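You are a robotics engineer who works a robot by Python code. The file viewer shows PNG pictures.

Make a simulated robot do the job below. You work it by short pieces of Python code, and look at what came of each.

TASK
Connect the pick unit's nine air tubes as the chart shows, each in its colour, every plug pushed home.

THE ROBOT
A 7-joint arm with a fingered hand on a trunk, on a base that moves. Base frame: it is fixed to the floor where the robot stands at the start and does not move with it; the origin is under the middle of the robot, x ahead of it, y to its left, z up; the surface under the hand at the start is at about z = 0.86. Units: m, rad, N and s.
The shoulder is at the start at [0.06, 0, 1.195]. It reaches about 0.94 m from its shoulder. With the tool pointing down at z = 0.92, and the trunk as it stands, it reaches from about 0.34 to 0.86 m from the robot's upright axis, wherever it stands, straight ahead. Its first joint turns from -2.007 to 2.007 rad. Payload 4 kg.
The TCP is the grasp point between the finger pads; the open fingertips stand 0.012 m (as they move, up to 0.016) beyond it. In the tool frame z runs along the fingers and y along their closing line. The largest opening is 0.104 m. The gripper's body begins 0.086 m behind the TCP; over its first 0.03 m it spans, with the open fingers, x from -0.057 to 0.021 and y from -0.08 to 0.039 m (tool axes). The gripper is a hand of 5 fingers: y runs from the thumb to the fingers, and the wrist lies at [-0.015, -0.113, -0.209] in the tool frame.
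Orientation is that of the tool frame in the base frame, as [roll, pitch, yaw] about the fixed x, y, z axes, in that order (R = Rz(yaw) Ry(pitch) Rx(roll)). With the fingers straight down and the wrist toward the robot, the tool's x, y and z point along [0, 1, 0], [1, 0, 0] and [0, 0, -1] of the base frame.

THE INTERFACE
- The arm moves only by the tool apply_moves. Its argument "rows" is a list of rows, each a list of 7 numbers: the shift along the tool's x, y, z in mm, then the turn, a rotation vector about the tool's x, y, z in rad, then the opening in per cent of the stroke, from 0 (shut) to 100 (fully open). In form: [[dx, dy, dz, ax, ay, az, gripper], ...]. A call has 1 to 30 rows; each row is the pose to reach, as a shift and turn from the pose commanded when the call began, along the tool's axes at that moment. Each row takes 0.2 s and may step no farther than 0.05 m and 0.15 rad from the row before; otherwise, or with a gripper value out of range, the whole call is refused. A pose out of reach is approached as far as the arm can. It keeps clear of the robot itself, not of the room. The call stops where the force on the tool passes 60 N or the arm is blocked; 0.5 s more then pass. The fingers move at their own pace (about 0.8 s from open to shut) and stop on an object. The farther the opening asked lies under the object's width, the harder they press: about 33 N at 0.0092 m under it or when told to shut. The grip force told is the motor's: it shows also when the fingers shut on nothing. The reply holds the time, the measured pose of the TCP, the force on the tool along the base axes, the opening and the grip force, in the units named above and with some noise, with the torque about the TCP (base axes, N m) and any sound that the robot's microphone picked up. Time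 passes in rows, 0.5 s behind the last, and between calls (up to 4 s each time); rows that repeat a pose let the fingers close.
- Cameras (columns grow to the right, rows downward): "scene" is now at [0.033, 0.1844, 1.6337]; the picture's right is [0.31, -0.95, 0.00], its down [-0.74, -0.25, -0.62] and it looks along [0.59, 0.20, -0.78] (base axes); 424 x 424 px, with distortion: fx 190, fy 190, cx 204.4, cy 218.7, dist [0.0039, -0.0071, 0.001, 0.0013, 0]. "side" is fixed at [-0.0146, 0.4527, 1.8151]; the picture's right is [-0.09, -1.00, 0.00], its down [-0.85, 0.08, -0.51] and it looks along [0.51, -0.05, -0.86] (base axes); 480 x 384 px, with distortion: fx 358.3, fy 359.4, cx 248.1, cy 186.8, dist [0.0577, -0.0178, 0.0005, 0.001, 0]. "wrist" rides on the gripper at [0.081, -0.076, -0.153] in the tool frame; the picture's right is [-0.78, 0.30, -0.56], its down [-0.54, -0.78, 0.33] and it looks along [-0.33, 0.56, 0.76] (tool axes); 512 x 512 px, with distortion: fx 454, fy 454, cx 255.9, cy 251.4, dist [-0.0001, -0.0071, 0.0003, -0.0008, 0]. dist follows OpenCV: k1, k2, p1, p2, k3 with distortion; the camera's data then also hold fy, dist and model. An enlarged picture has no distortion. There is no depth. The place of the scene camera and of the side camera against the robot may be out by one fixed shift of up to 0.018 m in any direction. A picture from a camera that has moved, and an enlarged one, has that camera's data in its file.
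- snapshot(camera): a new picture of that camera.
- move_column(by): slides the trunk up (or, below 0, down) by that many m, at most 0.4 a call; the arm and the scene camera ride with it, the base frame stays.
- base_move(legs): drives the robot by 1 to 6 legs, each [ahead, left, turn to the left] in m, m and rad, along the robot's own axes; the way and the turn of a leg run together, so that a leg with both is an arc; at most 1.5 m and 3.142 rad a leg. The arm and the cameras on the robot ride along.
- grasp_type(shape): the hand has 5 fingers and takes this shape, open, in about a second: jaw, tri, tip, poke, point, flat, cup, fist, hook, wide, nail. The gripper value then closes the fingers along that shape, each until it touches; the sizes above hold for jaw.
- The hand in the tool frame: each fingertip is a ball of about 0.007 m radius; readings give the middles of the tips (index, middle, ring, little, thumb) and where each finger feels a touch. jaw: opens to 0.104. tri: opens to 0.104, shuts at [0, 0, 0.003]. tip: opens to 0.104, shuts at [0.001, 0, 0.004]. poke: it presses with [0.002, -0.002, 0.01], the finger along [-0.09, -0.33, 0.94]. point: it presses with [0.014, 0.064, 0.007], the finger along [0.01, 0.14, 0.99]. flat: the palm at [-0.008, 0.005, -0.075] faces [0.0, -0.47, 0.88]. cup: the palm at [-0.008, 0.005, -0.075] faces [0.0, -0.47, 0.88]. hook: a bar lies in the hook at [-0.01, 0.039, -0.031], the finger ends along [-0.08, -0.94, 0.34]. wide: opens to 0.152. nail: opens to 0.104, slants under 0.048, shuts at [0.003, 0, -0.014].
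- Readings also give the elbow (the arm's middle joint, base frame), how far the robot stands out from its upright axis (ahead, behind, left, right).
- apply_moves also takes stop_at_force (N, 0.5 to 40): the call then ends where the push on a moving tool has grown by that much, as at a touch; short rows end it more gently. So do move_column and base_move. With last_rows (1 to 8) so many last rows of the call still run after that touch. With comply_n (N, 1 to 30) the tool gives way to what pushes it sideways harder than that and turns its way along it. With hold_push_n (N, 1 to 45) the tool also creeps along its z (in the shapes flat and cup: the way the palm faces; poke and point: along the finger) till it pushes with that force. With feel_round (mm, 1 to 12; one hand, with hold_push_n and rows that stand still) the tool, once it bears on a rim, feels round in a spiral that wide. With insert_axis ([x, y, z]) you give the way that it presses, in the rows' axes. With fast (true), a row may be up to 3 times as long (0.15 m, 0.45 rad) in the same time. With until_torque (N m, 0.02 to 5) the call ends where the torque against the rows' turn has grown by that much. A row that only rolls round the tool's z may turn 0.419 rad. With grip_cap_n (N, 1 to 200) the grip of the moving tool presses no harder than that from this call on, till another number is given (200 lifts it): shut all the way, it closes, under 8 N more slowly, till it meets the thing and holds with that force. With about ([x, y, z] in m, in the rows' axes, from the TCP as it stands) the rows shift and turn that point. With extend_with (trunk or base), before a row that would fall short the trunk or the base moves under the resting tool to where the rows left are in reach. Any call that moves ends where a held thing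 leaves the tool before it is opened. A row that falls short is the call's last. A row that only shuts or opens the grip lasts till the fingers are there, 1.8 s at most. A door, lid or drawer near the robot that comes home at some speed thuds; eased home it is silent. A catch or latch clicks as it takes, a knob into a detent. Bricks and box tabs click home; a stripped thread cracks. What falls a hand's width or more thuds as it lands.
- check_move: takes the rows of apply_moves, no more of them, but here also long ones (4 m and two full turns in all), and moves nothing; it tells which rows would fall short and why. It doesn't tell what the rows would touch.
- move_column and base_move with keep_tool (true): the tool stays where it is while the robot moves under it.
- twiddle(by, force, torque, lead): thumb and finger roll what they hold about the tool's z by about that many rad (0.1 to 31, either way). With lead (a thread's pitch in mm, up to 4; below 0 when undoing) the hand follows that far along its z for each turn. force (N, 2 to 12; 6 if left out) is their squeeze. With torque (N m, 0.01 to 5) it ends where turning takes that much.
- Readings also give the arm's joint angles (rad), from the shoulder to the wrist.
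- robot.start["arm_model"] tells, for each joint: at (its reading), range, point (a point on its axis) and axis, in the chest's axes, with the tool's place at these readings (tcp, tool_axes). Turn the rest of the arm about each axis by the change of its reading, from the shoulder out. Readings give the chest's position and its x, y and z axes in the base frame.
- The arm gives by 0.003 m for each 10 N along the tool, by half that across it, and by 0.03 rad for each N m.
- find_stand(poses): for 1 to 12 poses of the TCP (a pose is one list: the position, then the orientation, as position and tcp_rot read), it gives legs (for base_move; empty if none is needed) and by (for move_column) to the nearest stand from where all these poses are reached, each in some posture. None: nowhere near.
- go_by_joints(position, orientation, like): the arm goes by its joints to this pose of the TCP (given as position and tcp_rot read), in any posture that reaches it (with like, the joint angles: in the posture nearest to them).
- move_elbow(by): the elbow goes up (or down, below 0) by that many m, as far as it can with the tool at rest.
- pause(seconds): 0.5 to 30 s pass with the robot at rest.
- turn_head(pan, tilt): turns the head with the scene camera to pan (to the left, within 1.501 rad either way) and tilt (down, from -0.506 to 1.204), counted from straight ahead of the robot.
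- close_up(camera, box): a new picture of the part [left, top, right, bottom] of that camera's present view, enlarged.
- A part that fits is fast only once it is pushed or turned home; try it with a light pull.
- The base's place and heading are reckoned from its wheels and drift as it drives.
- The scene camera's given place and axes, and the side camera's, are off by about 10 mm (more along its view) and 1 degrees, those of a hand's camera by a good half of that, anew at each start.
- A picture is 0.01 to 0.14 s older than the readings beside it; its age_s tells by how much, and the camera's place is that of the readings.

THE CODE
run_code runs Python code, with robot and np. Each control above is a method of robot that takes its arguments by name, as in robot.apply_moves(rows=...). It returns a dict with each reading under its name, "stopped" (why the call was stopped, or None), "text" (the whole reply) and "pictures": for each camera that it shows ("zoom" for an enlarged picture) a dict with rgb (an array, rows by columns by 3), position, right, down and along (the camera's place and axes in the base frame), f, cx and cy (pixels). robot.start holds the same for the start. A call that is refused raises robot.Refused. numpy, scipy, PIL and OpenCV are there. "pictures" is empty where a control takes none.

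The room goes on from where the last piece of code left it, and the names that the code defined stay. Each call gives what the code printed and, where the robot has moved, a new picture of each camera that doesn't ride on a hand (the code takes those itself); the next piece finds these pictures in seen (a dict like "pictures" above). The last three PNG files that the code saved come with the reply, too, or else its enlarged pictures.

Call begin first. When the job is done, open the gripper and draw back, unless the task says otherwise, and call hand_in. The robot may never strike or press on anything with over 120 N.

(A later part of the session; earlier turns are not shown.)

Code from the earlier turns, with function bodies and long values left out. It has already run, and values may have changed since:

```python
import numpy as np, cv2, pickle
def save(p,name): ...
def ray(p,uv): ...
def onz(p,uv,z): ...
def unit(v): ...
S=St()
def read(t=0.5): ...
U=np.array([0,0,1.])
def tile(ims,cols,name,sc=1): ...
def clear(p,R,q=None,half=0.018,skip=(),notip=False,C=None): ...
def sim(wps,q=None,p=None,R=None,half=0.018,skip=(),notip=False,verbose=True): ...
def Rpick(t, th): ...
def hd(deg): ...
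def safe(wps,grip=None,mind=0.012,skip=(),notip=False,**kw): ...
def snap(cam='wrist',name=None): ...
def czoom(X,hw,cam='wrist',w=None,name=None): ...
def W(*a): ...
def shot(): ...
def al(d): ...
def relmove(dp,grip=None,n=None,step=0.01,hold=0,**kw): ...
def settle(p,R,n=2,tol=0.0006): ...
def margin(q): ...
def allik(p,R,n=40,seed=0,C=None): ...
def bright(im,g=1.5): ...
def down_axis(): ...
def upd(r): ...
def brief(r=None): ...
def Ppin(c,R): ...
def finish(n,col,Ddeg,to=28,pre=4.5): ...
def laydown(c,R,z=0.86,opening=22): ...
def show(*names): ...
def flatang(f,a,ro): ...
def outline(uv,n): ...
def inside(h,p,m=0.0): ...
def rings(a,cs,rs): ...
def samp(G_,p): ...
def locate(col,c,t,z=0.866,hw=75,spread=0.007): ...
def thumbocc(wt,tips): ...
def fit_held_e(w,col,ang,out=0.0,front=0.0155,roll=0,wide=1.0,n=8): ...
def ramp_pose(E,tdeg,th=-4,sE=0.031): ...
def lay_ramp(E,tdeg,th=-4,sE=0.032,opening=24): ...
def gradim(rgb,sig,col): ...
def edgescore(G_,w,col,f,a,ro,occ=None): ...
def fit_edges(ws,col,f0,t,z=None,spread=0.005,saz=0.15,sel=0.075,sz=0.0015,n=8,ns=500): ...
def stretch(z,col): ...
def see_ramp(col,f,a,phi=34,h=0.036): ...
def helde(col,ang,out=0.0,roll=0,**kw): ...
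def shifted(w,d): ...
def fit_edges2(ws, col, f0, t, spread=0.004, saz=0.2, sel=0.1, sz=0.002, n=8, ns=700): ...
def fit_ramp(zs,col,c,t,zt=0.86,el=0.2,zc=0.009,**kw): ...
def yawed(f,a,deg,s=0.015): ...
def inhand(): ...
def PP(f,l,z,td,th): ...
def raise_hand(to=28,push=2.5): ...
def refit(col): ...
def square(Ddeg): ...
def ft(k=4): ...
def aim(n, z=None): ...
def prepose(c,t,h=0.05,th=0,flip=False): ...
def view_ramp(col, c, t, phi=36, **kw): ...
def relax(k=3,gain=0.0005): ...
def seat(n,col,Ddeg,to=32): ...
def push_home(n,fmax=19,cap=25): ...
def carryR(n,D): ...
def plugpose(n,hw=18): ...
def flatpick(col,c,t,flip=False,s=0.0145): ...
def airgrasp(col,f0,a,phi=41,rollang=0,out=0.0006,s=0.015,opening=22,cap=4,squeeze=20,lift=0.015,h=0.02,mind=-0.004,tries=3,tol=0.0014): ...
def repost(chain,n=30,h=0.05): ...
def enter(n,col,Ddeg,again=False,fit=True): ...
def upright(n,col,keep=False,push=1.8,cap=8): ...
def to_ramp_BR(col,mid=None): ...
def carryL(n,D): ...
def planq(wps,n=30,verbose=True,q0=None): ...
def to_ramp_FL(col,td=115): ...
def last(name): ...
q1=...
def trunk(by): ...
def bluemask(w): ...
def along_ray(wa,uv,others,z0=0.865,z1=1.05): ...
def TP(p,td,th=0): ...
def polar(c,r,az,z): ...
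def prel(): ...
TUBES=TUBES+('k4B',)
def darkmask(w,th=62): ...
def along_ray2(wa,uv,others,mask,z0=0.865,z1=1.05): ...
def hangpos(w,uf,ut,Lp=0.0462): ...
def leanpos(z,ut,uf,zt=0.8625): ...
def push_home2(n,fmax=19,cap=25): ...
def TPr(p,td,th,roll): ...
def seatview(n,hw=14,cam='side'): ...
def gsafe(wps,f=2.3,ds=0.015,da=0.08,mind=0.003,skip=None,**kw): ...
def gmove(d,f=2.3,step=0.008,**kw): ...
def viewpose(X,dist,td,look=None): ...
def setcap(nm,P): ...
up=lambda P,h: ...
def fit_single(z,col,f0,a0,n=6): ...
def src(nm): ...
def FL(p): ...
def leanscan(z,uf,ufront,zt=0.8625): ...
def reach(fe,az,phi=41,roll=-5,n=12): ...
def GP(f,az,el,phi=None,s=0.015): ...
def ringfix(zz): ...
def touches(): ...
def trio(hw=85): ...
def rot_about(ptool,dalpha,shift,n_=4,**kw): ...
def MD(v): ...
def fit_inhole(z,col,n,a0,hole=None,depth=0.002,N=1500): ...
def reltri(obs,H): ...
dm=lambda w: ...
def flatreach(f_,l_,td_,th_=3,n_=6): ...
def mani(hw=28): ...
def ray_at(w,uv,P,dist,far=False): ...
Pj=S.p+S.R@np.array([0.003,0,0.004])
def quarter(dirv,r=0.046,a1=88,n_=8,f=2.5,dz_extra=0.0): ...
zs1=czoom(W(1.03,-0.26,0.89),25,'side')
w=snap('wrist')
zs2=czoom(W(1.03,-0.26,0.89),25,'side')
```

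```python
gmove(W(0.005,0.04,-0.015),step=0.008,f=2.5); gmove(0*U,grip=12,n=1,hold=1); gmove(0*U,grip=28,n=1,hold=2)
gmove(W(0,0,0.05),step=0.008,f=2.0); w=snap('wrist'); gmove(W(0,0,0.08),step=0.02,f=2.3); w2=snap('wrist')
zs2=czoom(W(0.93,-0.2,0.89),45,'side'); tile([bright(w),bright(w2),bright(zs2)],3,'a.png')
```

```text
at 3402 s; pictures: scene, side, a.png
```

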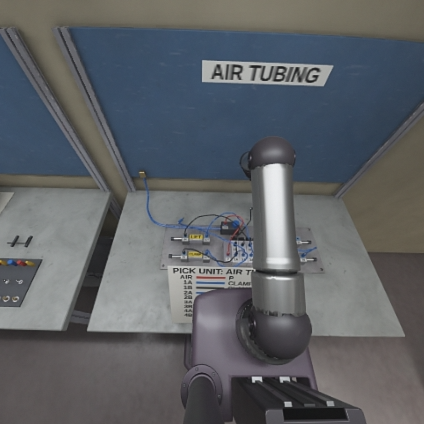

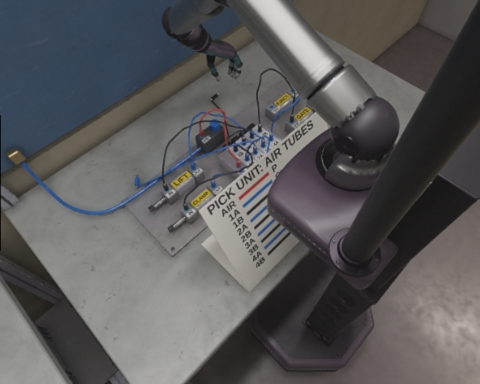

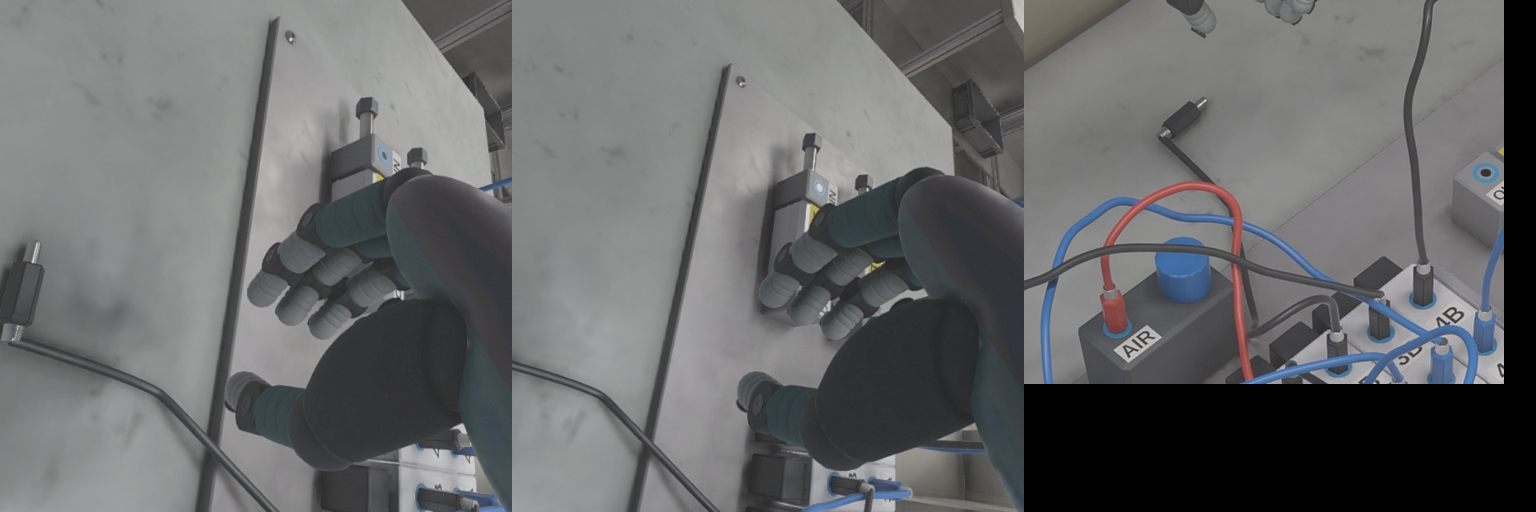

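```python
setcap('k2B',[(0.782,-0.12,0.95),(0.79,-0.11,0.975),(0.83,-0.09,0.93),(0.87,-0.14,0.9),(0.95,-0.2,0.875),(1.02,-0.205,0.866)])
X2=W(0.89,0.14,0.9)
for td_ in (90,130,165,200):
    p_,R_=viewpose(X2,0.36,td_); print(td_,np.round(p_,3),sim([(W(0.97,-0.15,1.14),S.R),(W(0.97,0.05,1.14),R_),(p_,R_)],verbose=False))
```

```text
90 [0.922 0.158 1.074] ([(-0.0001, 'carriage', 'upper'), (0.0375, 'wall', 'cam'), (0.0535, 'chart', 'upper'), (0.0607, 'k3B', 'idx')], np.float64(0.07189468682540254), array([-1.1847,  1.8129, -1.8702,  1.1975,  1.5708,  1.805 ,  3.002 ]))
130 [0.903 0.174 1.074] ([(0.0375, 'wall', 'cam'), (0.0463, 'k3B', 'idx'), (0.0734, 'carriage', 'upper'), (0.1053, 'k4B', 'knuckle')], np.float64(9.993072709849162e-05), array([-1.1346,  0.994 , -0.7138,  1.5214,  0.3348,  0.8353,  3.002 ]))
165 [0.881 0.175 1.074] ([(0.0375, 'wall', 'cam'), (0.0398, 'k3B', 'idx'), (0.0734, 'carriage', 'upper'), (0.1053, 'k4B', 'knuckle')], np.float64(8.720074090985915e-06), array([-0.7271,  0.7353, -0.1289,  1.7759, -0.4353,  0.5017,  2.9543]))
200 [0.863 0.164 1.074] ([(0.0338, 'k3B', 'knuckle'), (0.0375, 'wall', 'cam'), (0.0734, 'carriage', 'upper'), (0.1037, 'blue2', 'idx')], np.float64(4.3275094724005925e-06), array([-0.4939,  0.6667,  0.0003,  1.9136, -0.3867,  0.2552,  2.1892]))
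at 3402 s; pictures: none, as the robot has not moved
```

```python
p_,R_=viewpose(X2,0.37,165); gsafe([(W(0.96,-0.15,1.14),S.R),(W(0.94,0.05,1.15),R_),(p_+W(0.02,0,0.01),R_)],ds=0.025,f=2.5); v1=snap('wrist')
p_,R_=viewpose(X2,0.37,230); p_=p_+W(0.04,0.03,0.01); print(sim([(p_,R_)],verbose=False)); gsafe([(p_,R_)],ds=0.025,f=2.5); v2=snap('wrist')
zs2=czoom(X2,40,'side'); zc2=czoom(X2,28,'scene')
tile([bright(v1),bright(v2),bright(zs2),bright(zc2)],2,'a.png')
```

```text
([(0.0586, 'k3B', 'knuckle'), (0.093, 'carriage', 'upper'), (0.1261, 'plugLIFT_IN', 'knuckle'), (0.1262, 'blue2', 'knuckle')], np.float64(4.402780166310414e-06), array([-0.0425,  0.7684,  0.4505,  1.7173, -0.4441,  0.4241,  1.5204]))
at 3426 s; pictures: scene, side, a.png
```

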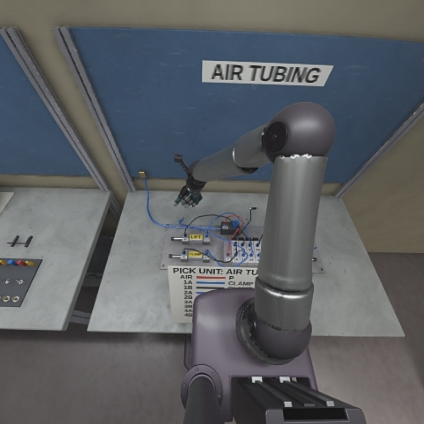

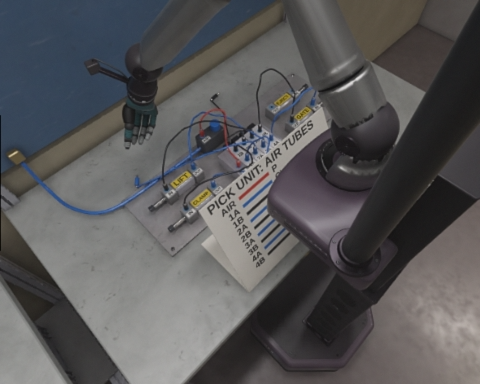

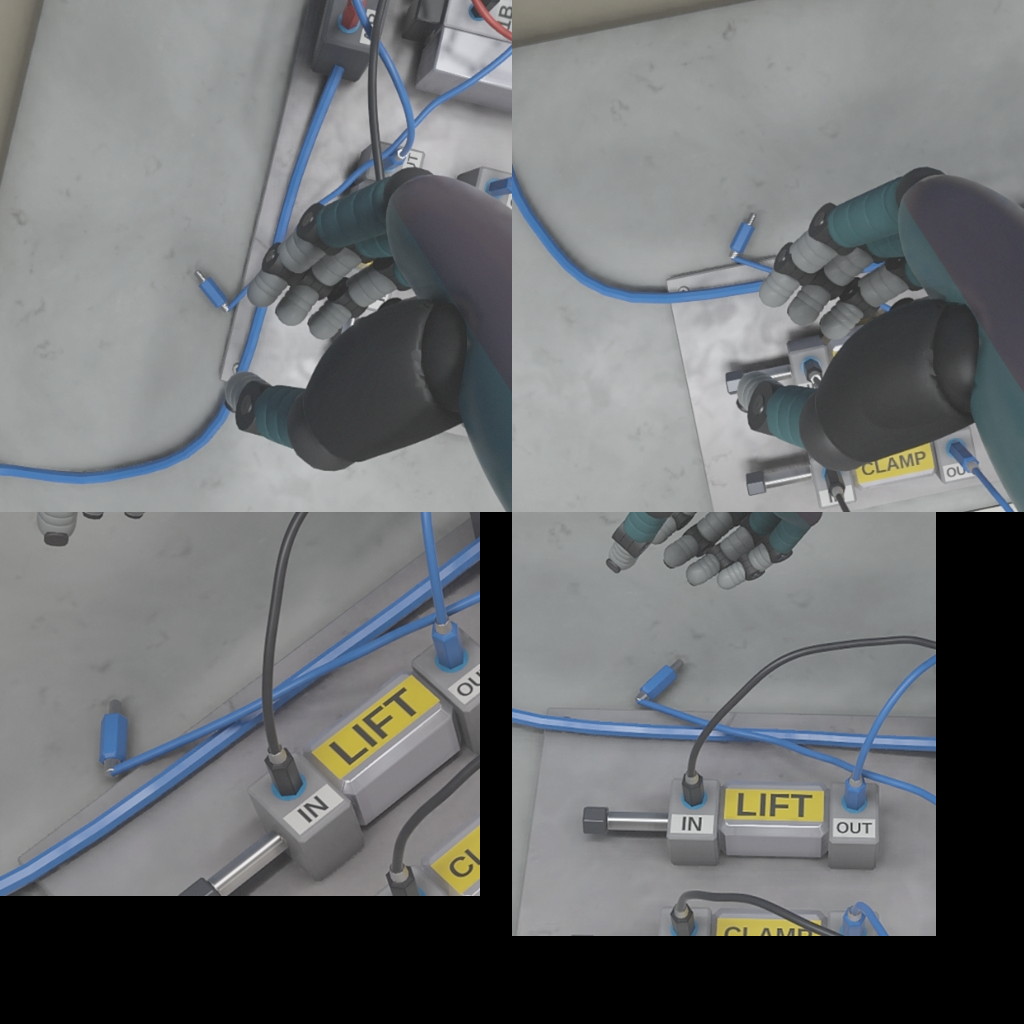

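```python
pf=onz(v1,(226,309),0.866); pt=onz(v1,(197,272),0.866); t0=unit(pt-pf); c0=pf+0.0215*t0; print(pf,pt,np.degrees(np.arctan2(t0[1],t0[0])))
Rf=Rpick(-t0,al(3)); Rg=Rpick(hd(195),al(3))
chain=[(Ppin(c0+0.12*U,Rf),Rf),(Ppin(c0,Rf),Rf),(Ppin(W(1.0,0.155,0.875),Rg),Rg),TP((0.94,0.102,0.95),222,20),TP((0.94,0.102,0.883),222,20),TP((0.95,0.08,1.0),215,15),TP((0.95,0.0,1.12),205,15),TP((0.94,-0.1,1.15),185,15),TP((0.93,-0.2,1.08),165,15),TP((0.91,-0.26,0.93),145,15)]
q_=planq(chain)
q1=q_.copy(); p_,R_=chain[0]
for w_ in chain[1:]:
    r_,e_,q1=sim([w_],q=q1,p=p_,R=R_,verbose=False,skip=('b2A','table')); p_,R_=w_; print(round(e_,4),np.round(q1,2),round(margin(q1),2),r_[:3])
print(S.q)
```

```text
[0.9275 0.2036 0.866 ] [0.9607 0.1767 0.866 ] -39.026561821454074
no plan
Traceback (most recent call last):
  File "code500", line 5, in <module>
    q1=q_.copy(); p_,R_=chain[0]
       ^^^^^^^
AttributeError: 'NoneType' object has no attribute 'copy'
at 3426 s; pictures: none, as the robot has not moved
```

```python
src('planq')
def chk(chain,skip=('b2A','table'),n_=10):
    for i,(p_,R_) in enumerate(chain):
        qs=allik(p_,R_,n=n_)
        if not qs: print(i,'none'); continue
        qs=sorted(qs,key=lambda q:-(min(margin(q),0.5)+10*min(0.02,[d for d,a,b in clear(p_,R_,q,0.018,skip,False) if b in('upper','forearm')][:1][0] if any(b in('upper','forearm') for d,a,b in clear(p_,R_,q,0.018,skip,False)) else 0.02)))
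        q=qs[0]; print(i,np.round(q,2),round(margin(q),2),[(round(d,3),a,b) for d,a,b in clear(p_,R_,q,0.018,skip,False)[:3]])
chk(chain)
```

```text
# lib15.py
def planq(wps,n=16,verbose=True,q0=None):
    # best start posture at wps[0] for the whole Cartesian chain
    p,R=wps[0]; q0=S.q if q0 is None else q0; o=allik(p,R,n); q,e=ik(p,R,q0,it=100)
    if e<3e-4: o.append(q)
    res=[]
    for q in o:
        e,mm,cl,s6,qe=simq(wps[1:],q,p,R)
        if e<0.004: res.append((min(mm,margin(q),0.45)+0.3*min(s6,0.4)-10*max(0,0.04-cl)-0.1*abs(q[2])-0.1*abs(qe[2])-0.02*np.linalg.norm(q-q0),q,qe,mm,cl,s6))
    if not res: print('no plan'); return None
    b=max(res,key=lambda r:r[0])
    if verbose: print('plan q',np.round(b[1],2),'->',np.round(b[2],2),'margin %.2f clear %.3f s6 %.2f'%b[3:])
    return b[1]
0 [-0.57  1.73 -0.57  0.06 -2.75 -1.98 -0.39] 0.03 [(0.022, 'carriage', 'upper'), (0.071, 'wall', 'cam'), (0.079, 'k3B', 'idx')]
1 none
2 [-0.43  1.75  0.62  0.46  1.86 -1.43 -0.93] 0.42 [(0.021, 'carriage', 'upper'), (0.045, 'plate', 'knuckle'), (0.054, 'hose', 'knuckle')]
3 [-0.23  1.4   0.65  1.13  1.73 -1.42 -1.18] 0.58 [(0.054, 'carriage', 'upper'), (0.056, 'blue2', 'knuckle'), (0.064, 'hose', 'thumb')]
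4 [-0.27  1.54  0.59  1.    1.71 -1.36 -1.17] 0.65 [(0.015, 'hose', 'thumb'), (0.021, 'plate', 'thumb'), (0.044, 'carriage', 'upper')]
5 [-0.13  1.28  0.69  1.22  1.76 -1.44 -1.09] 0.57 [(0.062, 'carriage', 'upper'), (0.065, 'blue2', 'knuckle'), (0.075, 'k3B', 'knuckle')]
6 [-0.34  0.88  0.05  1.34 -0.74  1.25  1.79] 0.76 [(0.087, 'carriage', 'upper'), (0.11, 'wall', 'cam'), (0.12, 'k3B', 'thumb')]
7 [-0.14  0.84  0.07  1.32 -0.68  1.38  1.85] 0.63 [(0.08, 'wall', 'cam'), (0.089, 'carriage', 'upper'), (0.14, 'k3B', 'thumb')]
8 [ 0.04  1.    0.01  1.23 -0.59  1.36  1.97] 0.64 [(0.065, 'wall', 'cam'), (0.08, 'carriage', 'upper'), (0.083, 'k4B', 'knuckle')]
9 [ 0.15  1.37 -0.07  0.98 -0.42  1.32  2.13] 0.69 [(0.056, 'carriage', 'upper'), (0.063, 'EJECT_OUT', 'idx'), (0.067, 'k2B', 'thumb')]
at 3426 s; pictures: none, as the robot has not moved
```

```python
print(robot.pause(seconds=0.5)['text'].split('trunk')[1][:50])
for td_ in (-20,-39,-60,-80,150,160,170,180,195):
    for th_ in (0,10,20):
        R_=Rpick(hd(td_),al(th_)); p_=Ppin(c0*[1,1,0]+W(0,0,0.868),R_); qs=allik(p_,R_,n=8)
        if not qs: print(td_,th_,'none'); continue
        q=max(qs,key=lambda q:min(margin(q),0.5)-0.2*abs(q[2])); print(td_,th_,np.round(q,2),round(margin(q),2),[(round(d,3),a,b) for d,a,b in clear(p_,R_,q,0.018,('b2A','table'),False)[:3]])
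```

```text
travel left (down, up): [-0.894, 0.096]
robot x, 
-20 0 [-0.27  1.42  0.07  1.2  -1.82 -0.46  0.98] 1.04 [(-0.008, 'k3B', 'cam'), (0.0, 'plate', 'thumb'), (0.022, 'hose', 'thumb')]
-20 10 [-0.15  1.41  0.29  1.32 -1.4  -0.2   0.29] 1.28 [(-0.002, 'k3B', 'cam'), (-0.0, 'plate', 'thumb'), (0.009, 'plugLIFT_IN', 'cam')]
-20 20 [-0.3   1.37  0.13  1.41 -0.63 -0.34 -0.39] 1.25 [(-0.029, 'k3B', 'flange'), (-0.001, 'plate', 'thumb'), (0.006, 'plugLIFT_IN', 'cam')]
-39 0 [-0.14  1.41  0.32  1.33 -1.04 -0.14  0.29] 1.29 [(-0.005, 'plate', 'thumb'), (-0.003, 'k3B', 'flange'), (0.009, 'hose', 'thumb')]
-39 10 [-0.35  1.36  0.1   1.39 -0.4  -0.27 -0.19] 1.26 [(-0.021, 'k3B', 'flange'), (-0.006, 'plate', 'thumb'), (0.005, 'hose', 'thumb')]
-39 20 [-0.51  1.36 -0.03  1.44  0.   -0.38 -0.49] 1.22 [(-0.017, 'k3B', 'flange'), (-0.006, 'plate', 'thumb'), (0.001, 'hose', 'thumb')]
-60 0 [-0.37  1.36  0.09  1.4  -0.04 -0.26 -0.12] 1.25 [(-0.022, 'k3B', 'flange'), (-0.006, 'plate', 'thumb'), (-0.001, 'hose', 'thumb')]
-60 10 [-0.5   1.35  0.01  1.41  0.45 -0.31 -0.56] 1.24 [(-0.006, 'plate', 'thumb'), (-0.003, 'hose', 'thumb'), (-0.002, 'k3B', 'flange')]
-60 20 [-0.52  1.37  0.08  1.4   0.86 -0.46 -1.06] 1.26 [(-0.007, 'plate', 'thumb'), (-0.004, 'hose', 'thumb'), (0.017, 'k3B', 'flange')]
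-80 0 [-0.53  1.35 -0.01  1.41  0.71 -0.31 -0.4 ] 1.25 [(-0.006, 'hose', 'thumb'), (-0.006, 'plate', 'thumb'), (0.002, 'k3B', 'flange')]
-80 10 [-0.73  1.38 -0.21  1.36  1.26 -0.26 -0.8 ] 1.22 [(-0.007, 'hose', 'thumb'), (-0.006, 'plate', 'thumb'), (0.025, 'k3B', 'flange')]
-80 20 [-0.76  1.41 -0.16  1.29  1.63 -0.44 -1.27] 1.2 [(-0.008, 'hose', 'thumb'), (-0.007, 'plate', 'thumb'), (0.037, 'plugLIFT_IN', 'flange')]
150 0 none
150 10 none
150 20 none
160 0 none
160 10 none
160 20 none
170 0 [-0.66  1.81 -0.18  0.26 -0.24  1.56  2.47] 0.23 [(-0.005, 'hose', 'knuckle'), (0.009, 'plate', 'knuckle'), (0.011, 'carriage', 'upper')]
170 10 none
170 20 none
180 0 [-0.7   1.7  -0.19  0.5  -0.3   1.38  2.39] 0.46 [(-0.004, 'hose', 'knuckle'), (0.011, 'plate', 'knuckle'), (0.025, 'carriage', 'upper')]
180 10 none
180 20 none
195 0 [-0.75  1.6  -0.2   0.74 -0.41  1.14  2.27] 0.71 [(-0.002, 'hose', 'knuckle'), (0.003, 'plate', 'thumb'), (0.038, 'carriage', 'upper')]
195 10 [-0.68  1.72 -0.12  0.46 -0.41  1.4   2.08] 0.42 [(0.004, 'plate', 'thumb'), (0.007, 'hose', 'knuckle'), (0.023, 'carriage', 'upper')]
195 20 none
at 3426 s; pictures: scene, side
```

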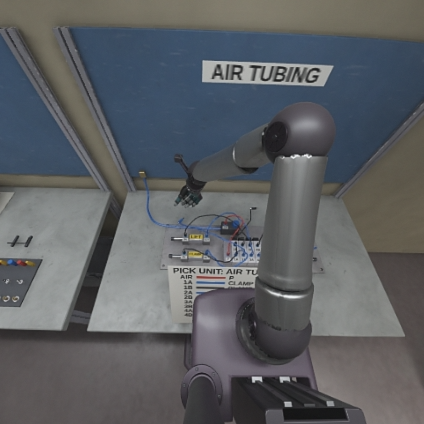

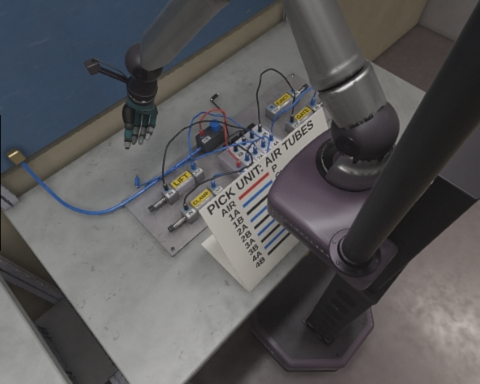

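```python
upd(robot.grasp_type(shape='poke')); print(np.round(S.tips*1000,1), S.g)
PK=np.array([0.002,-0.002,0.01])
Rk=Rpick(hd(225),al(8)); pk=lambda X:(X-Rk@PK,Rk)
print(sim([pk(W(0.96,0.19,0.98)),pk(W(0.944,0.19,0.90)),pk(W(0.944,0.19,0.874)),pk(W(0.998,0.146,0.874))],verbose=False,skip=('b2A','table')))
gsafe([pk(W(0.96,0.19,0.98)),pk(W(0.944,0.19,0.905))],ds=0.02,grip=S.g); w=snap('wrist'); z=czoom(W(0.944,0.19,0.87),70); tile([bright(w),bright(z)],2,'a.png')
```

```text
[[  2.4   5.1   4.1]
 [ -9.4  -2.4 -45.3]
 [-25.4  -6.5 -52.9]
 [-38.3  -9.4 -55.5]
 [ 11.    1.4 -38.8]] 28
([(0.016, 'hose', 'thumb'), (0.0238, 'plate', 'thumb'), (0.0479, 'carriage', 'upper'), (0.0704, 'k3B', 'knuckle')], np.float64(1.4555268762571e-05), array([-0.6045,  1.4857, -0.0983,  0.883 , -0.735 ,  0.9161,  1.8374]))
at 3436 s; pictures: scene, side, a.png
```

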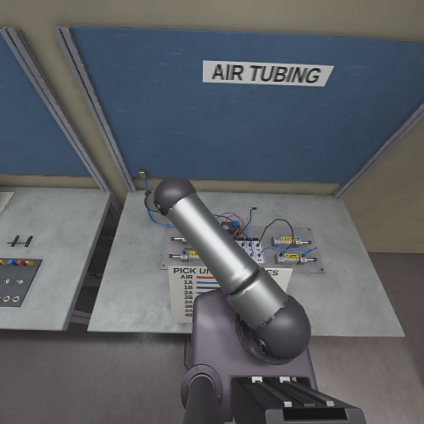

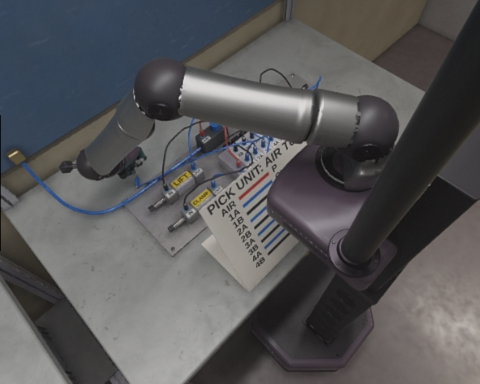

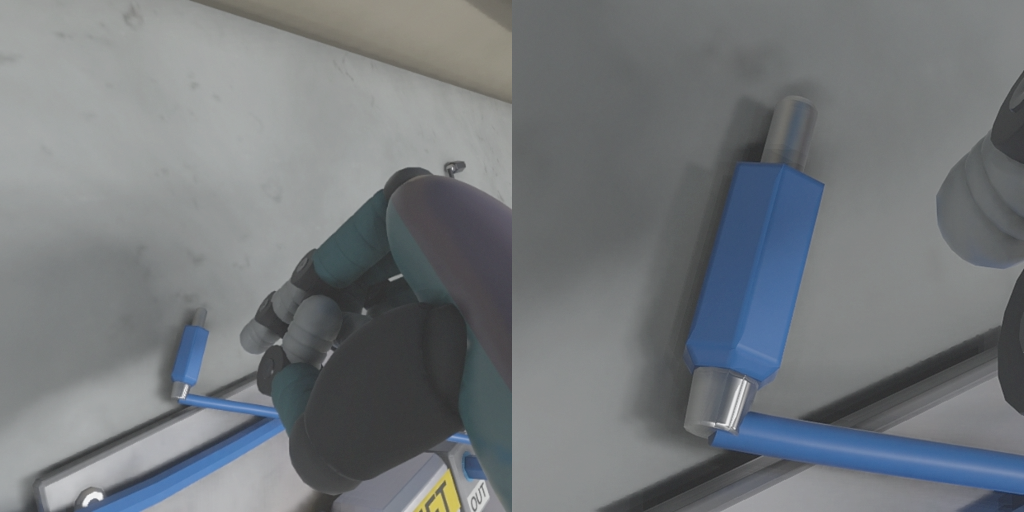

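```python
f0,t0,sc,im=locate('blue',c0,t0); cc=f0-0.016*t0
read(); ball=np.mean([(read() and None) or S.tips[0] for i in range(3)],axis=0) if False else S.tips[0].copy(); print(ball)
gsafe([(W(cc[0],cc[1],0.887)-Rk@ball,Rk)],ds=0.008,mind=-0.002); settle(W(cc[0],cc[1],0.887)-Rk@ball,Rk)
relmove(-0.012*U,step=0.001,stop_at_force=1.5); brief(); print(S.p+S.R@ball)
z0=czoom(W(0.944,0.19,0.87),70)
relmove(0.02*t0,step=0.004,hold_push_n=1.5,insert_axis=down_axis()); brief(); print(S.p+S.R@ball)
z=czoom(S.p+S.R@ball,70); tile([im,bright(z0),bright(z)],3,'a.png')
```

```text
lying [0.9527 0.1824 0.866 ] az -35.9 score 0.87
[0.0022 0.     0.0033]
STOPPED stopped in row 9: touch
t 3442.3 p [0.939  0.1896 0.8842] F [ 0.3 -0.5  1.2] w 0.0001 gf 0.1 tips [2.2, 0.0, 3.3, 6.2, -3.4, -40.6] i[5, 3, 11]
[0.9402 0.1908 0.8806]
t 3443.9 p [0.9552 0.178  0.8826] F [-0.   0.7  0.8] w 0.0001 gf 0.1 tips [3.2, -1.8, 2.7, 6.4, -3.2, -41.4] 
[0.9564 0.1793 0.879 ]
at 3444 s; pictures: scene, side, a.png
```

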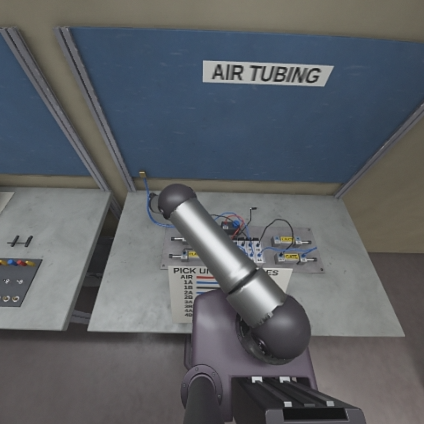

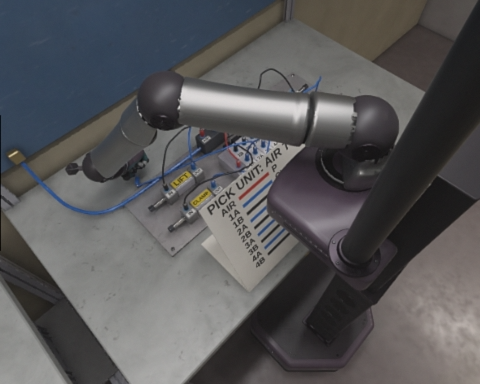

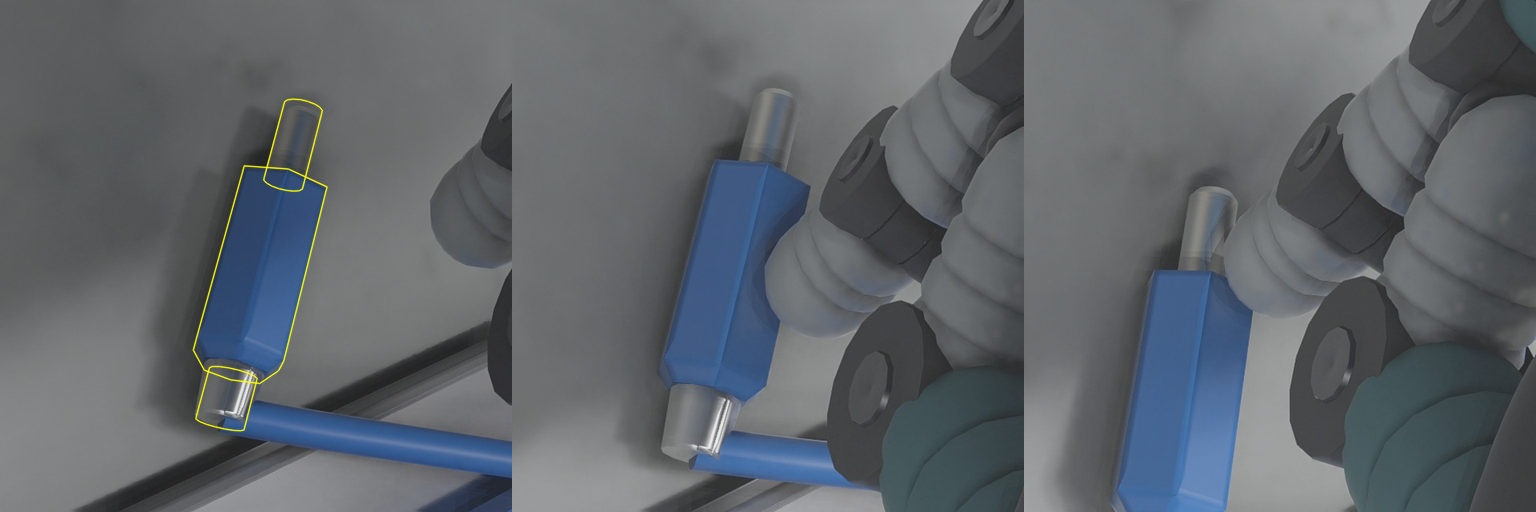

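```python
relmove(0.012*U,step=0.006); relmove(-0.02*t0+0.012*U,step=0.01)
f0,t0,sc,im=locate('blue',c0+0.006*t0,t0); cc=f0-0.0315*t0; ball=np.array([0.0025,-0.0008,0.0032])
gsafe([(W(cc[0],cc[1],0.885)-Rk@ball,Rk)],ds=0.008,mind=-0.002); settle(W(cc[0],cc[1],0.885)-Rk@ball,Rk)
relmove(-0.012*U,step=0.001,stop_at_force=1.5); brief(); print(S.p+S.R@ball)
relmove(0*U,n=1,hold=4,hold_push_n=2.5,insert_axis=down_axis()); brief()
z0=czoom(S.p+S.R@ball,70)
relmove(0.015*t0,step=0.003,hold_push_n=2.5,insert_axis=down_axis()); brief(); print(S.p+S.R@ball)
z=czoom(S.p+S.R@ball,70); tile([im,bright(z0),bright(z)],3,'a.png')
```

```text
lying [0.9554 0.1819 0.866 ] az -32.7 score 0.87
STOPPED stopped in row 9: touch
t 3451.1 p [0.9302 0.1996 0.8841] F [ 0.6 -0.4  0.8] w 0.0001 gf 0.0 tips [2.4, 1.3, 2.6, 6.3, -2.2, -40.4] 
[0.9311 0.2015 0.8806]
t 3452.4 p [0.93   0.1996 0.8787] F [-0.1 -0.2  0.4] w 0.0001 gf 0.1 tips [2.4, 1.3, 2.6, 6.3, -2.2, -40.4] 
t 3454.0 p [0.9429 0.1901 0.8767] F [-0.4  0.3  1.5] w 0.0001 gf 0.0 tips [2.4, -1.9, 2.0, 5.5, -3.2, -41.3] i[4, 4, 6]
[0.9438 0.1921 0.8732]
at 3454 s; pictures: scene, side, a.png
```

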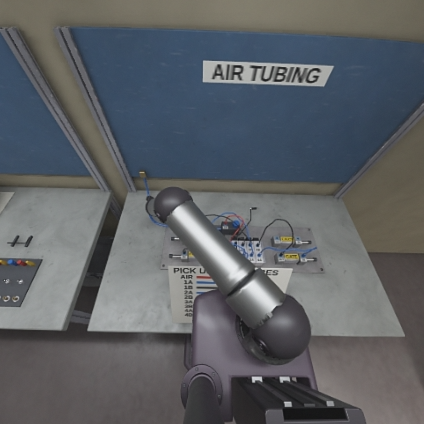

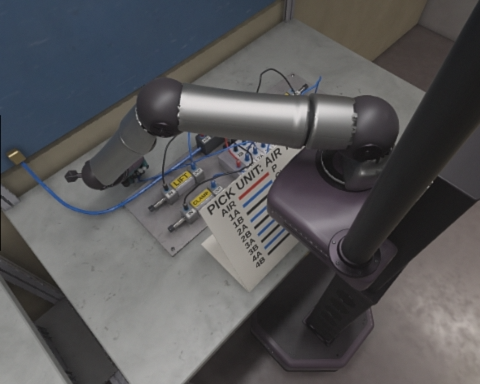

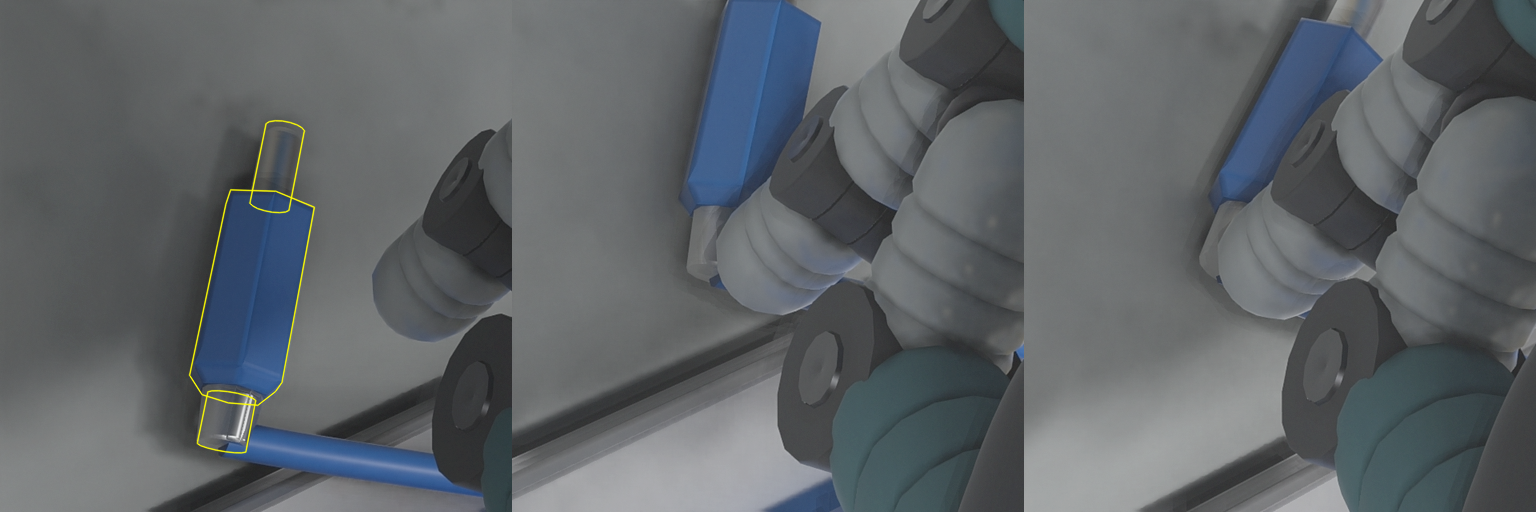

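```python
relmove(0.025*hd(-38),step=0.004,hold_push_n=1.8,insert_axis=down_axis()); brief(); z0=czoom(S.p+S.R@ball,70)
relmove(0.025*hd(-42),step=0.004,hold_push_n=1.8,insert_axis=down_axis()); brief(); z1=czoom(S.p+S.R@ball,70)
gmove(0.02*U,step=0.005); gmove(0.06*U,step=0.015); w=snap('wrist'); tile([bright(z0),bright(z1),bright(w)],3,'a.png')
```

```text
t 3456.4 p [0.9624 0.1767 0.8765] F [-0.3  0.6  3.6] w 0.0001 gf 0.0 tips [1.8, 3.0, 4.3, 6.0, -3.2, -40.8] i[-2, 7, 6]
t 3458.8 p [0.9813 0.1593 0.8759] F [-1.2  0.9  2.7] w 0.0001 gf 0.1 tips [2.4, -1.4, 2.1, 6.0, -3.2, -40.8] i[-2, 4, 6]
at 3463 s; pictures: scene, side, a.png
```

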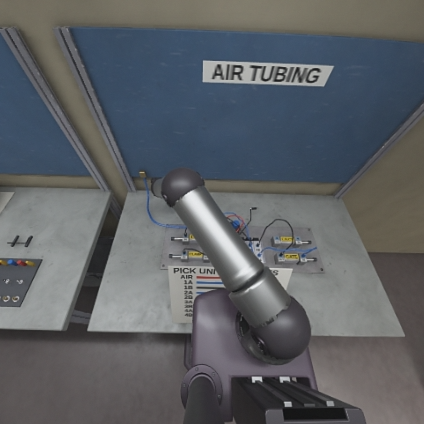

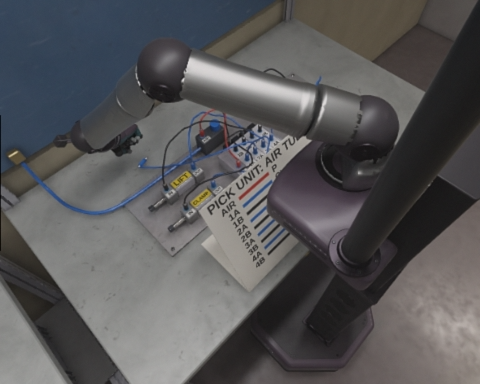

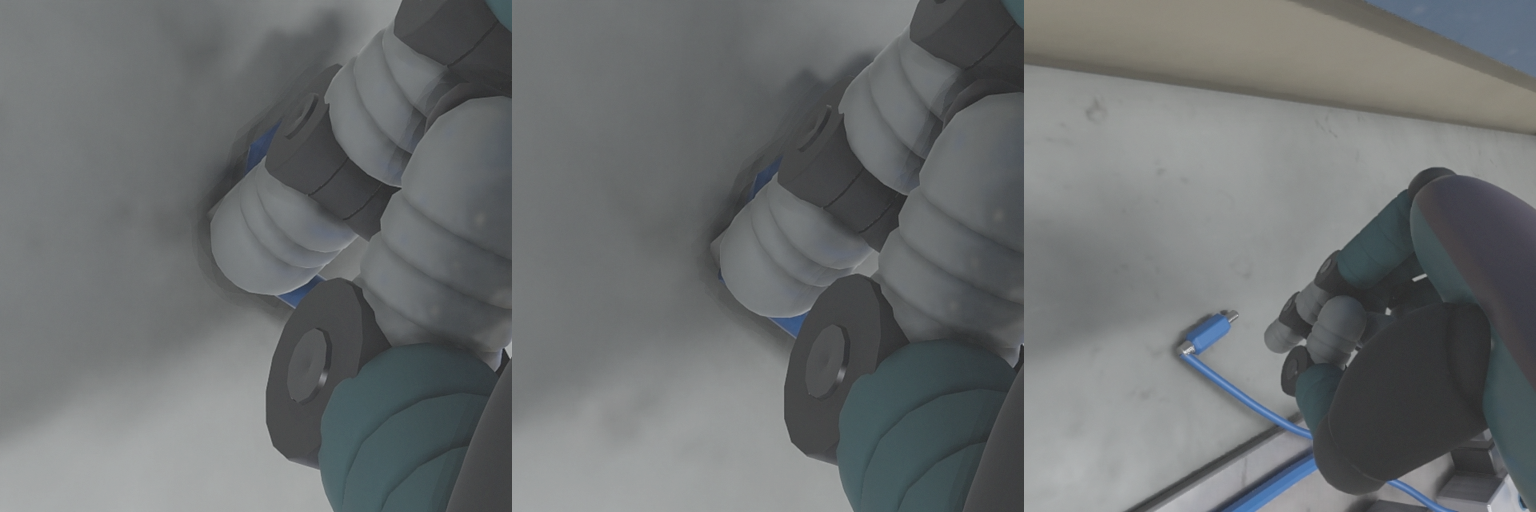

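```python
wA=w; gmove(0.02*U); upd(robot.grasp_type(shape='jaw')); relmove(0*U,grip=20,n=1,hold=2)
gsafe([TP((0.935,0.075,0.99),200,15)],ds=0.02); wB=snap('wrist'); zs2=czoom(W(0.93,0.11,0.88),35,'side')
for uv in [(165,358),(190,378),(215,396),(240,413),(265,427),(285,436)]:
    print(uv,along_ray2(wA,uv,[wB],bluemask,0.86,0.93),'|',along_ray2(wA,uv,[zs2],bluemask,0.86,0.93))
tile([bright(wB),bright(zs2)],2,'a.png')
```

```text
(165, 358) [] | [([0.9798, 0.1509, 0.8647], 0.0095)]
(190, 378) [] | [([0.965, 0.1423, 0.8707], 0.0185), ([0.9672, 0.1506, 0.8835], 0.0)]
(215, 396) [([0.949, 0.1269, 0.8677], 0.0125)] | [([0.9501, 0.1303, 0.8725], 0.018), ([0.9577, 0.1528, 0.9042], 0.0125)]
(240, 413) [([0.9336, 0.114, 0.8697], 0.0125)] | [([0.9356, 0.119, 0.8762], 0.0145), ([0.9487, 0.1514, 0.9182], 0.0115)]
(265, 427) [([0.9202, 0.1021, 0.8747], 0.0115)] | [([0.9194, 0.1004, 0.8727], 0.0005), ([0.9228, 0.1078, 0.8815], 0.006), ([0.9402, 0.1469, 0.9277], 0.0045)]
(285, 436) [([0.9086, 0.0882, 0.8747], 0.0135)] | [([0.9038, 0.0782, 0.8637], 0.0075), ([0.9112, 0.0936, 0.8807], 0.0095)]
at 3472 s; pictures: scene, side, a.png
```

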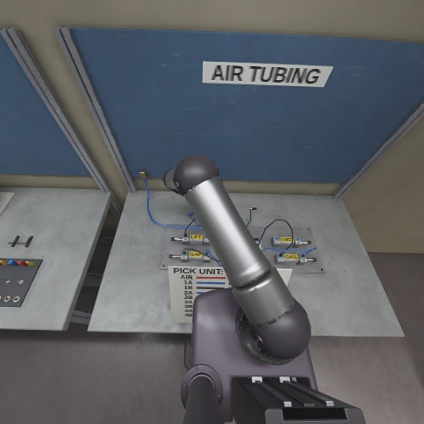

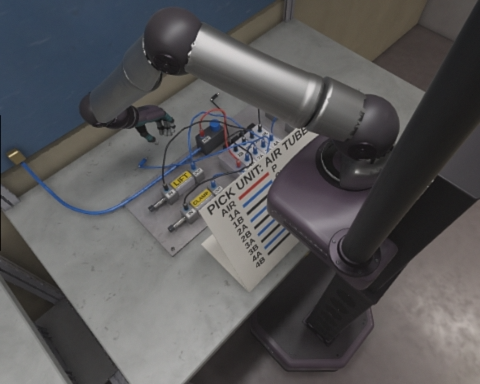

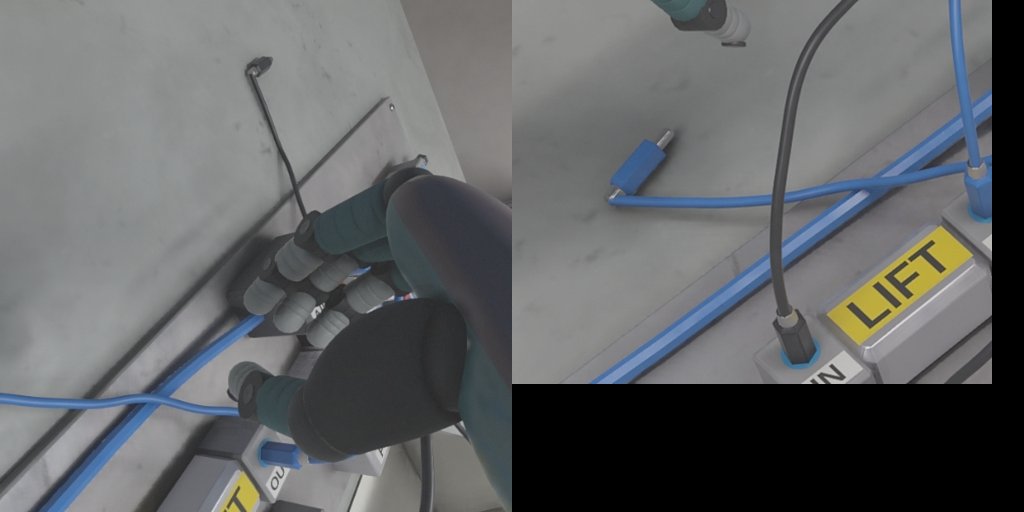

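```python
G0=W(0.9405,0.121,0.8775)
print(sim([TP(G0+0.05*U,218,20),TP(G0,218,20)],verbose=False,skip=('b2A','table')))
gsafe([TP(G0+0.06*U+W(0.01,0,0),218,20),TP(G0+0.022*U,218,20)],ds=0.015); settle(*TP(G0+0.022*U,218,20)); wC=snap('wrist')
for uv in [(190,378),(215,396),(228,405),(240,413),(265,427)]:
    print(uv,along_ray2(wA,uv,[wC],bluemask,0.86,0.9))
save(bright(wC),'a.png')
```

```text
([(0.0159, 'plate', 'thumb'), (0.0167, 'hose', 'thumb'), (0.0442, 'blue2', 'knuckle'), (0.0483, 'carriage', 'upper')], np.float64(3.839431570930328e-06), array([-0.6258,  1.5158, -0.0846,  0.8764, -0.646 ,  1.1406,  1.7945]))
(190, 378) [([0.966, 0.1461, 0.8765], 0.033)]
(215, 396) [([0.9516, 0.1346, 0.8785], 0.037)]
(228, 405) [([0.944, 0.1283, 0.8795], 0.039)]
(240, 413) [([0.9368, 0.1219, 0.88], 0.04)]
(265, 427) [([0.923, 0.1085, 0.8822], 0.0355)]
at 3478 s; pictures: scene, side, a.png
```

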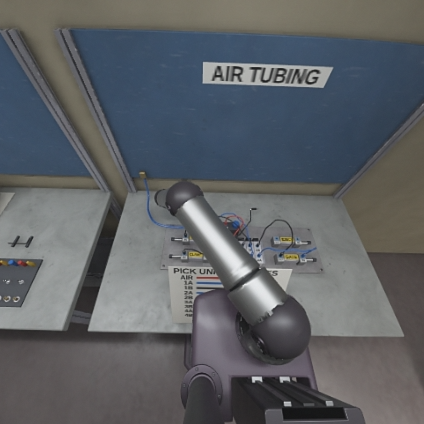

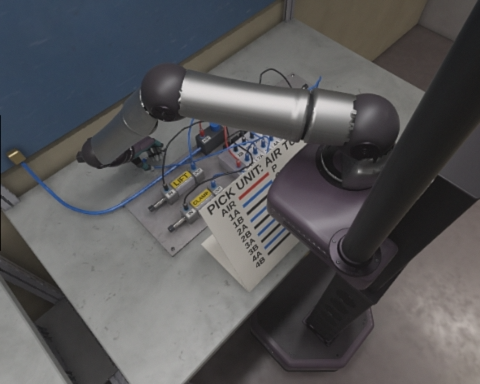

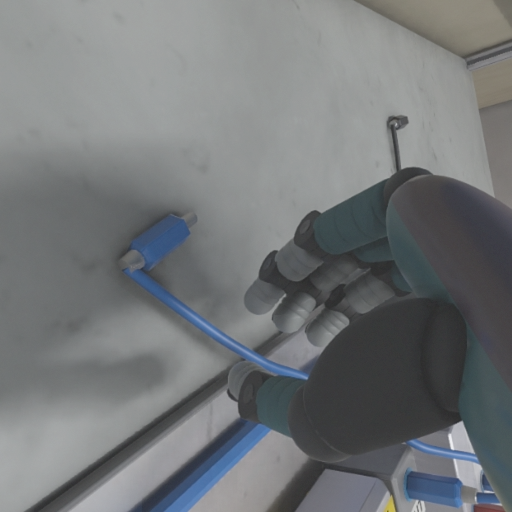

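```python
r=safe([TP(G0,218,20)],ds=0.004,stop_at_force=2.0,mind=-0.003,skip=TUBES+('table',)); brief()
if r['stopped']: relmove(0.001*U,n=1)
relmove(0*U,grip=0,n=1,hold=5,grip_cap_n=10); brief(); z0=czoom(S.p,80)
gmove(W(0.003,-0.003,0.025),step=0.006,f=2.5); brief()
w=snap('wrist'); z=czoom(S.p,80); tile([bright(z0),bright(w),bright(z)],3,'a.png')
```

```text
t 3480.1 p [0.9395 0.123  0.8783] F [ 0.2  0.4 -0.3] w 0.021 gf 0.1 tips [6.0, 18.4, 4.0, 0.6, -18.3, 2.1] 
t 3482.0 p [0.9395 0.1228 0.8784] F [ 0.1 -0.1  0.2] w 0.0001 gf 9.7 tips [5.5, 3.6, 4.3, 0.4, -10.3, 3.9] 
t 3483.6 p [0.944  0.1185 0.9029] F [ 0.3 -0.3  0.7] w 0.0001 gf 10.3 tips [7.0, 4.3, 5.5, 1.3, -9.6, 4.3]
at 3484 s; pictures: scene, side, a.png
```

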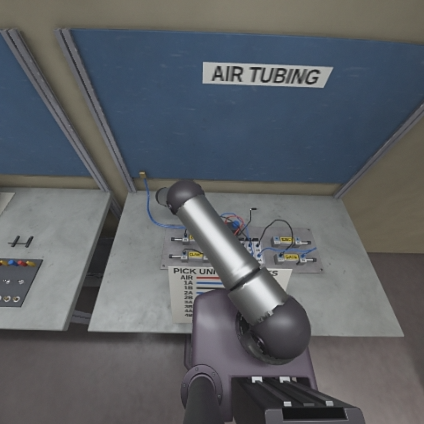

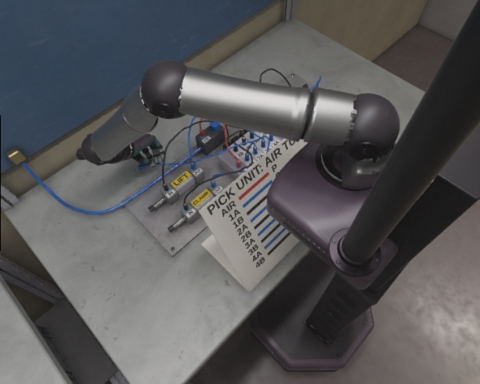

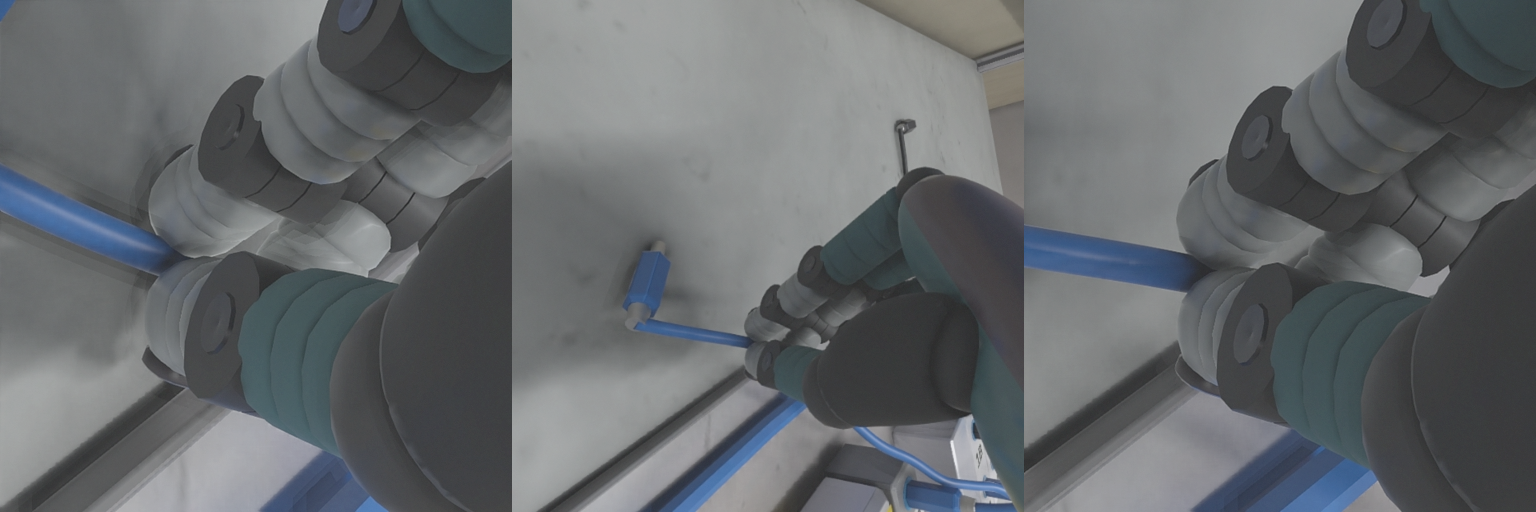

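```python
zs2=czoom(W(0.95,0.125,0.89),20,'side'); print(np.round(S.tips*1000,1)); print(touches()); save(bright(zs2),'a.png')
```

```text
[[  7.    4.3   5.5]
 [-11.8  -0.2   4.1]
 [-28.5  -0.8  -0.3]
 [-42.6   1.7 -11.9]
 [  1.3  -9.6   4.3]]
['mean force: [0.24, -0.01, -0.41]', 'gripper_width: 0.0001']
at 3484 s; pictures: scene, side, a.png
```

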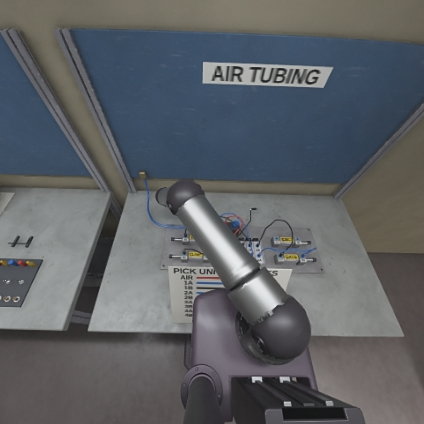

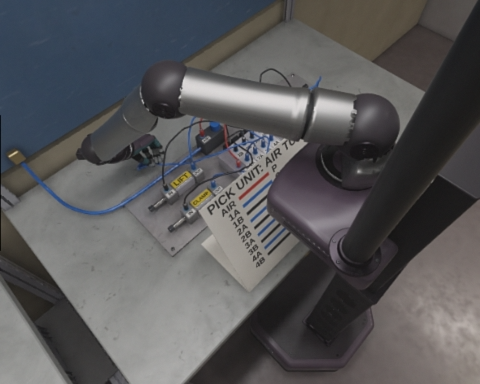

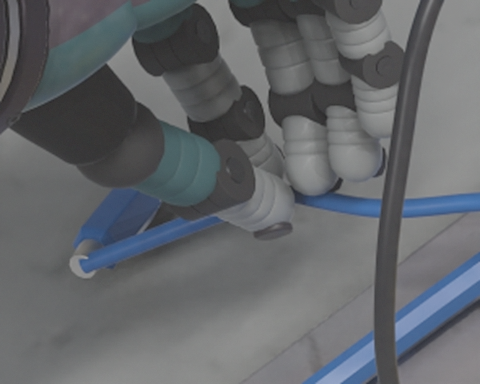

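```python
relmove(0*U,n=1,hold=2,grip_cap_n=14)
p0=S.p.copy(); r=relmove(0.04*hd(45),step=0.002,stop_at_force=2.8); brief(); print(touches(),np.linalg.norm(S.p-p0))
w=snap('wrist'); zs2=czoom(W(0.86,0.03,0.92),60,'side'); tile([bright(w),bright(zs2)],2,'a.png')
```

```text
t 3489.5 p [0.9703 0.1487 0.9032] F [-0.9 -2.3  0.8] w 0.0001 gf 14.1 tips [8.5, -1.1, 2.6, -0.3, -4.9, 3.2] 
['mean force: [0.25, -2.35, 0.36]', 'gripper_width: 0.0001'] 0.03980100501243659
at 3490 s; pictures: scene, side, a.png
```

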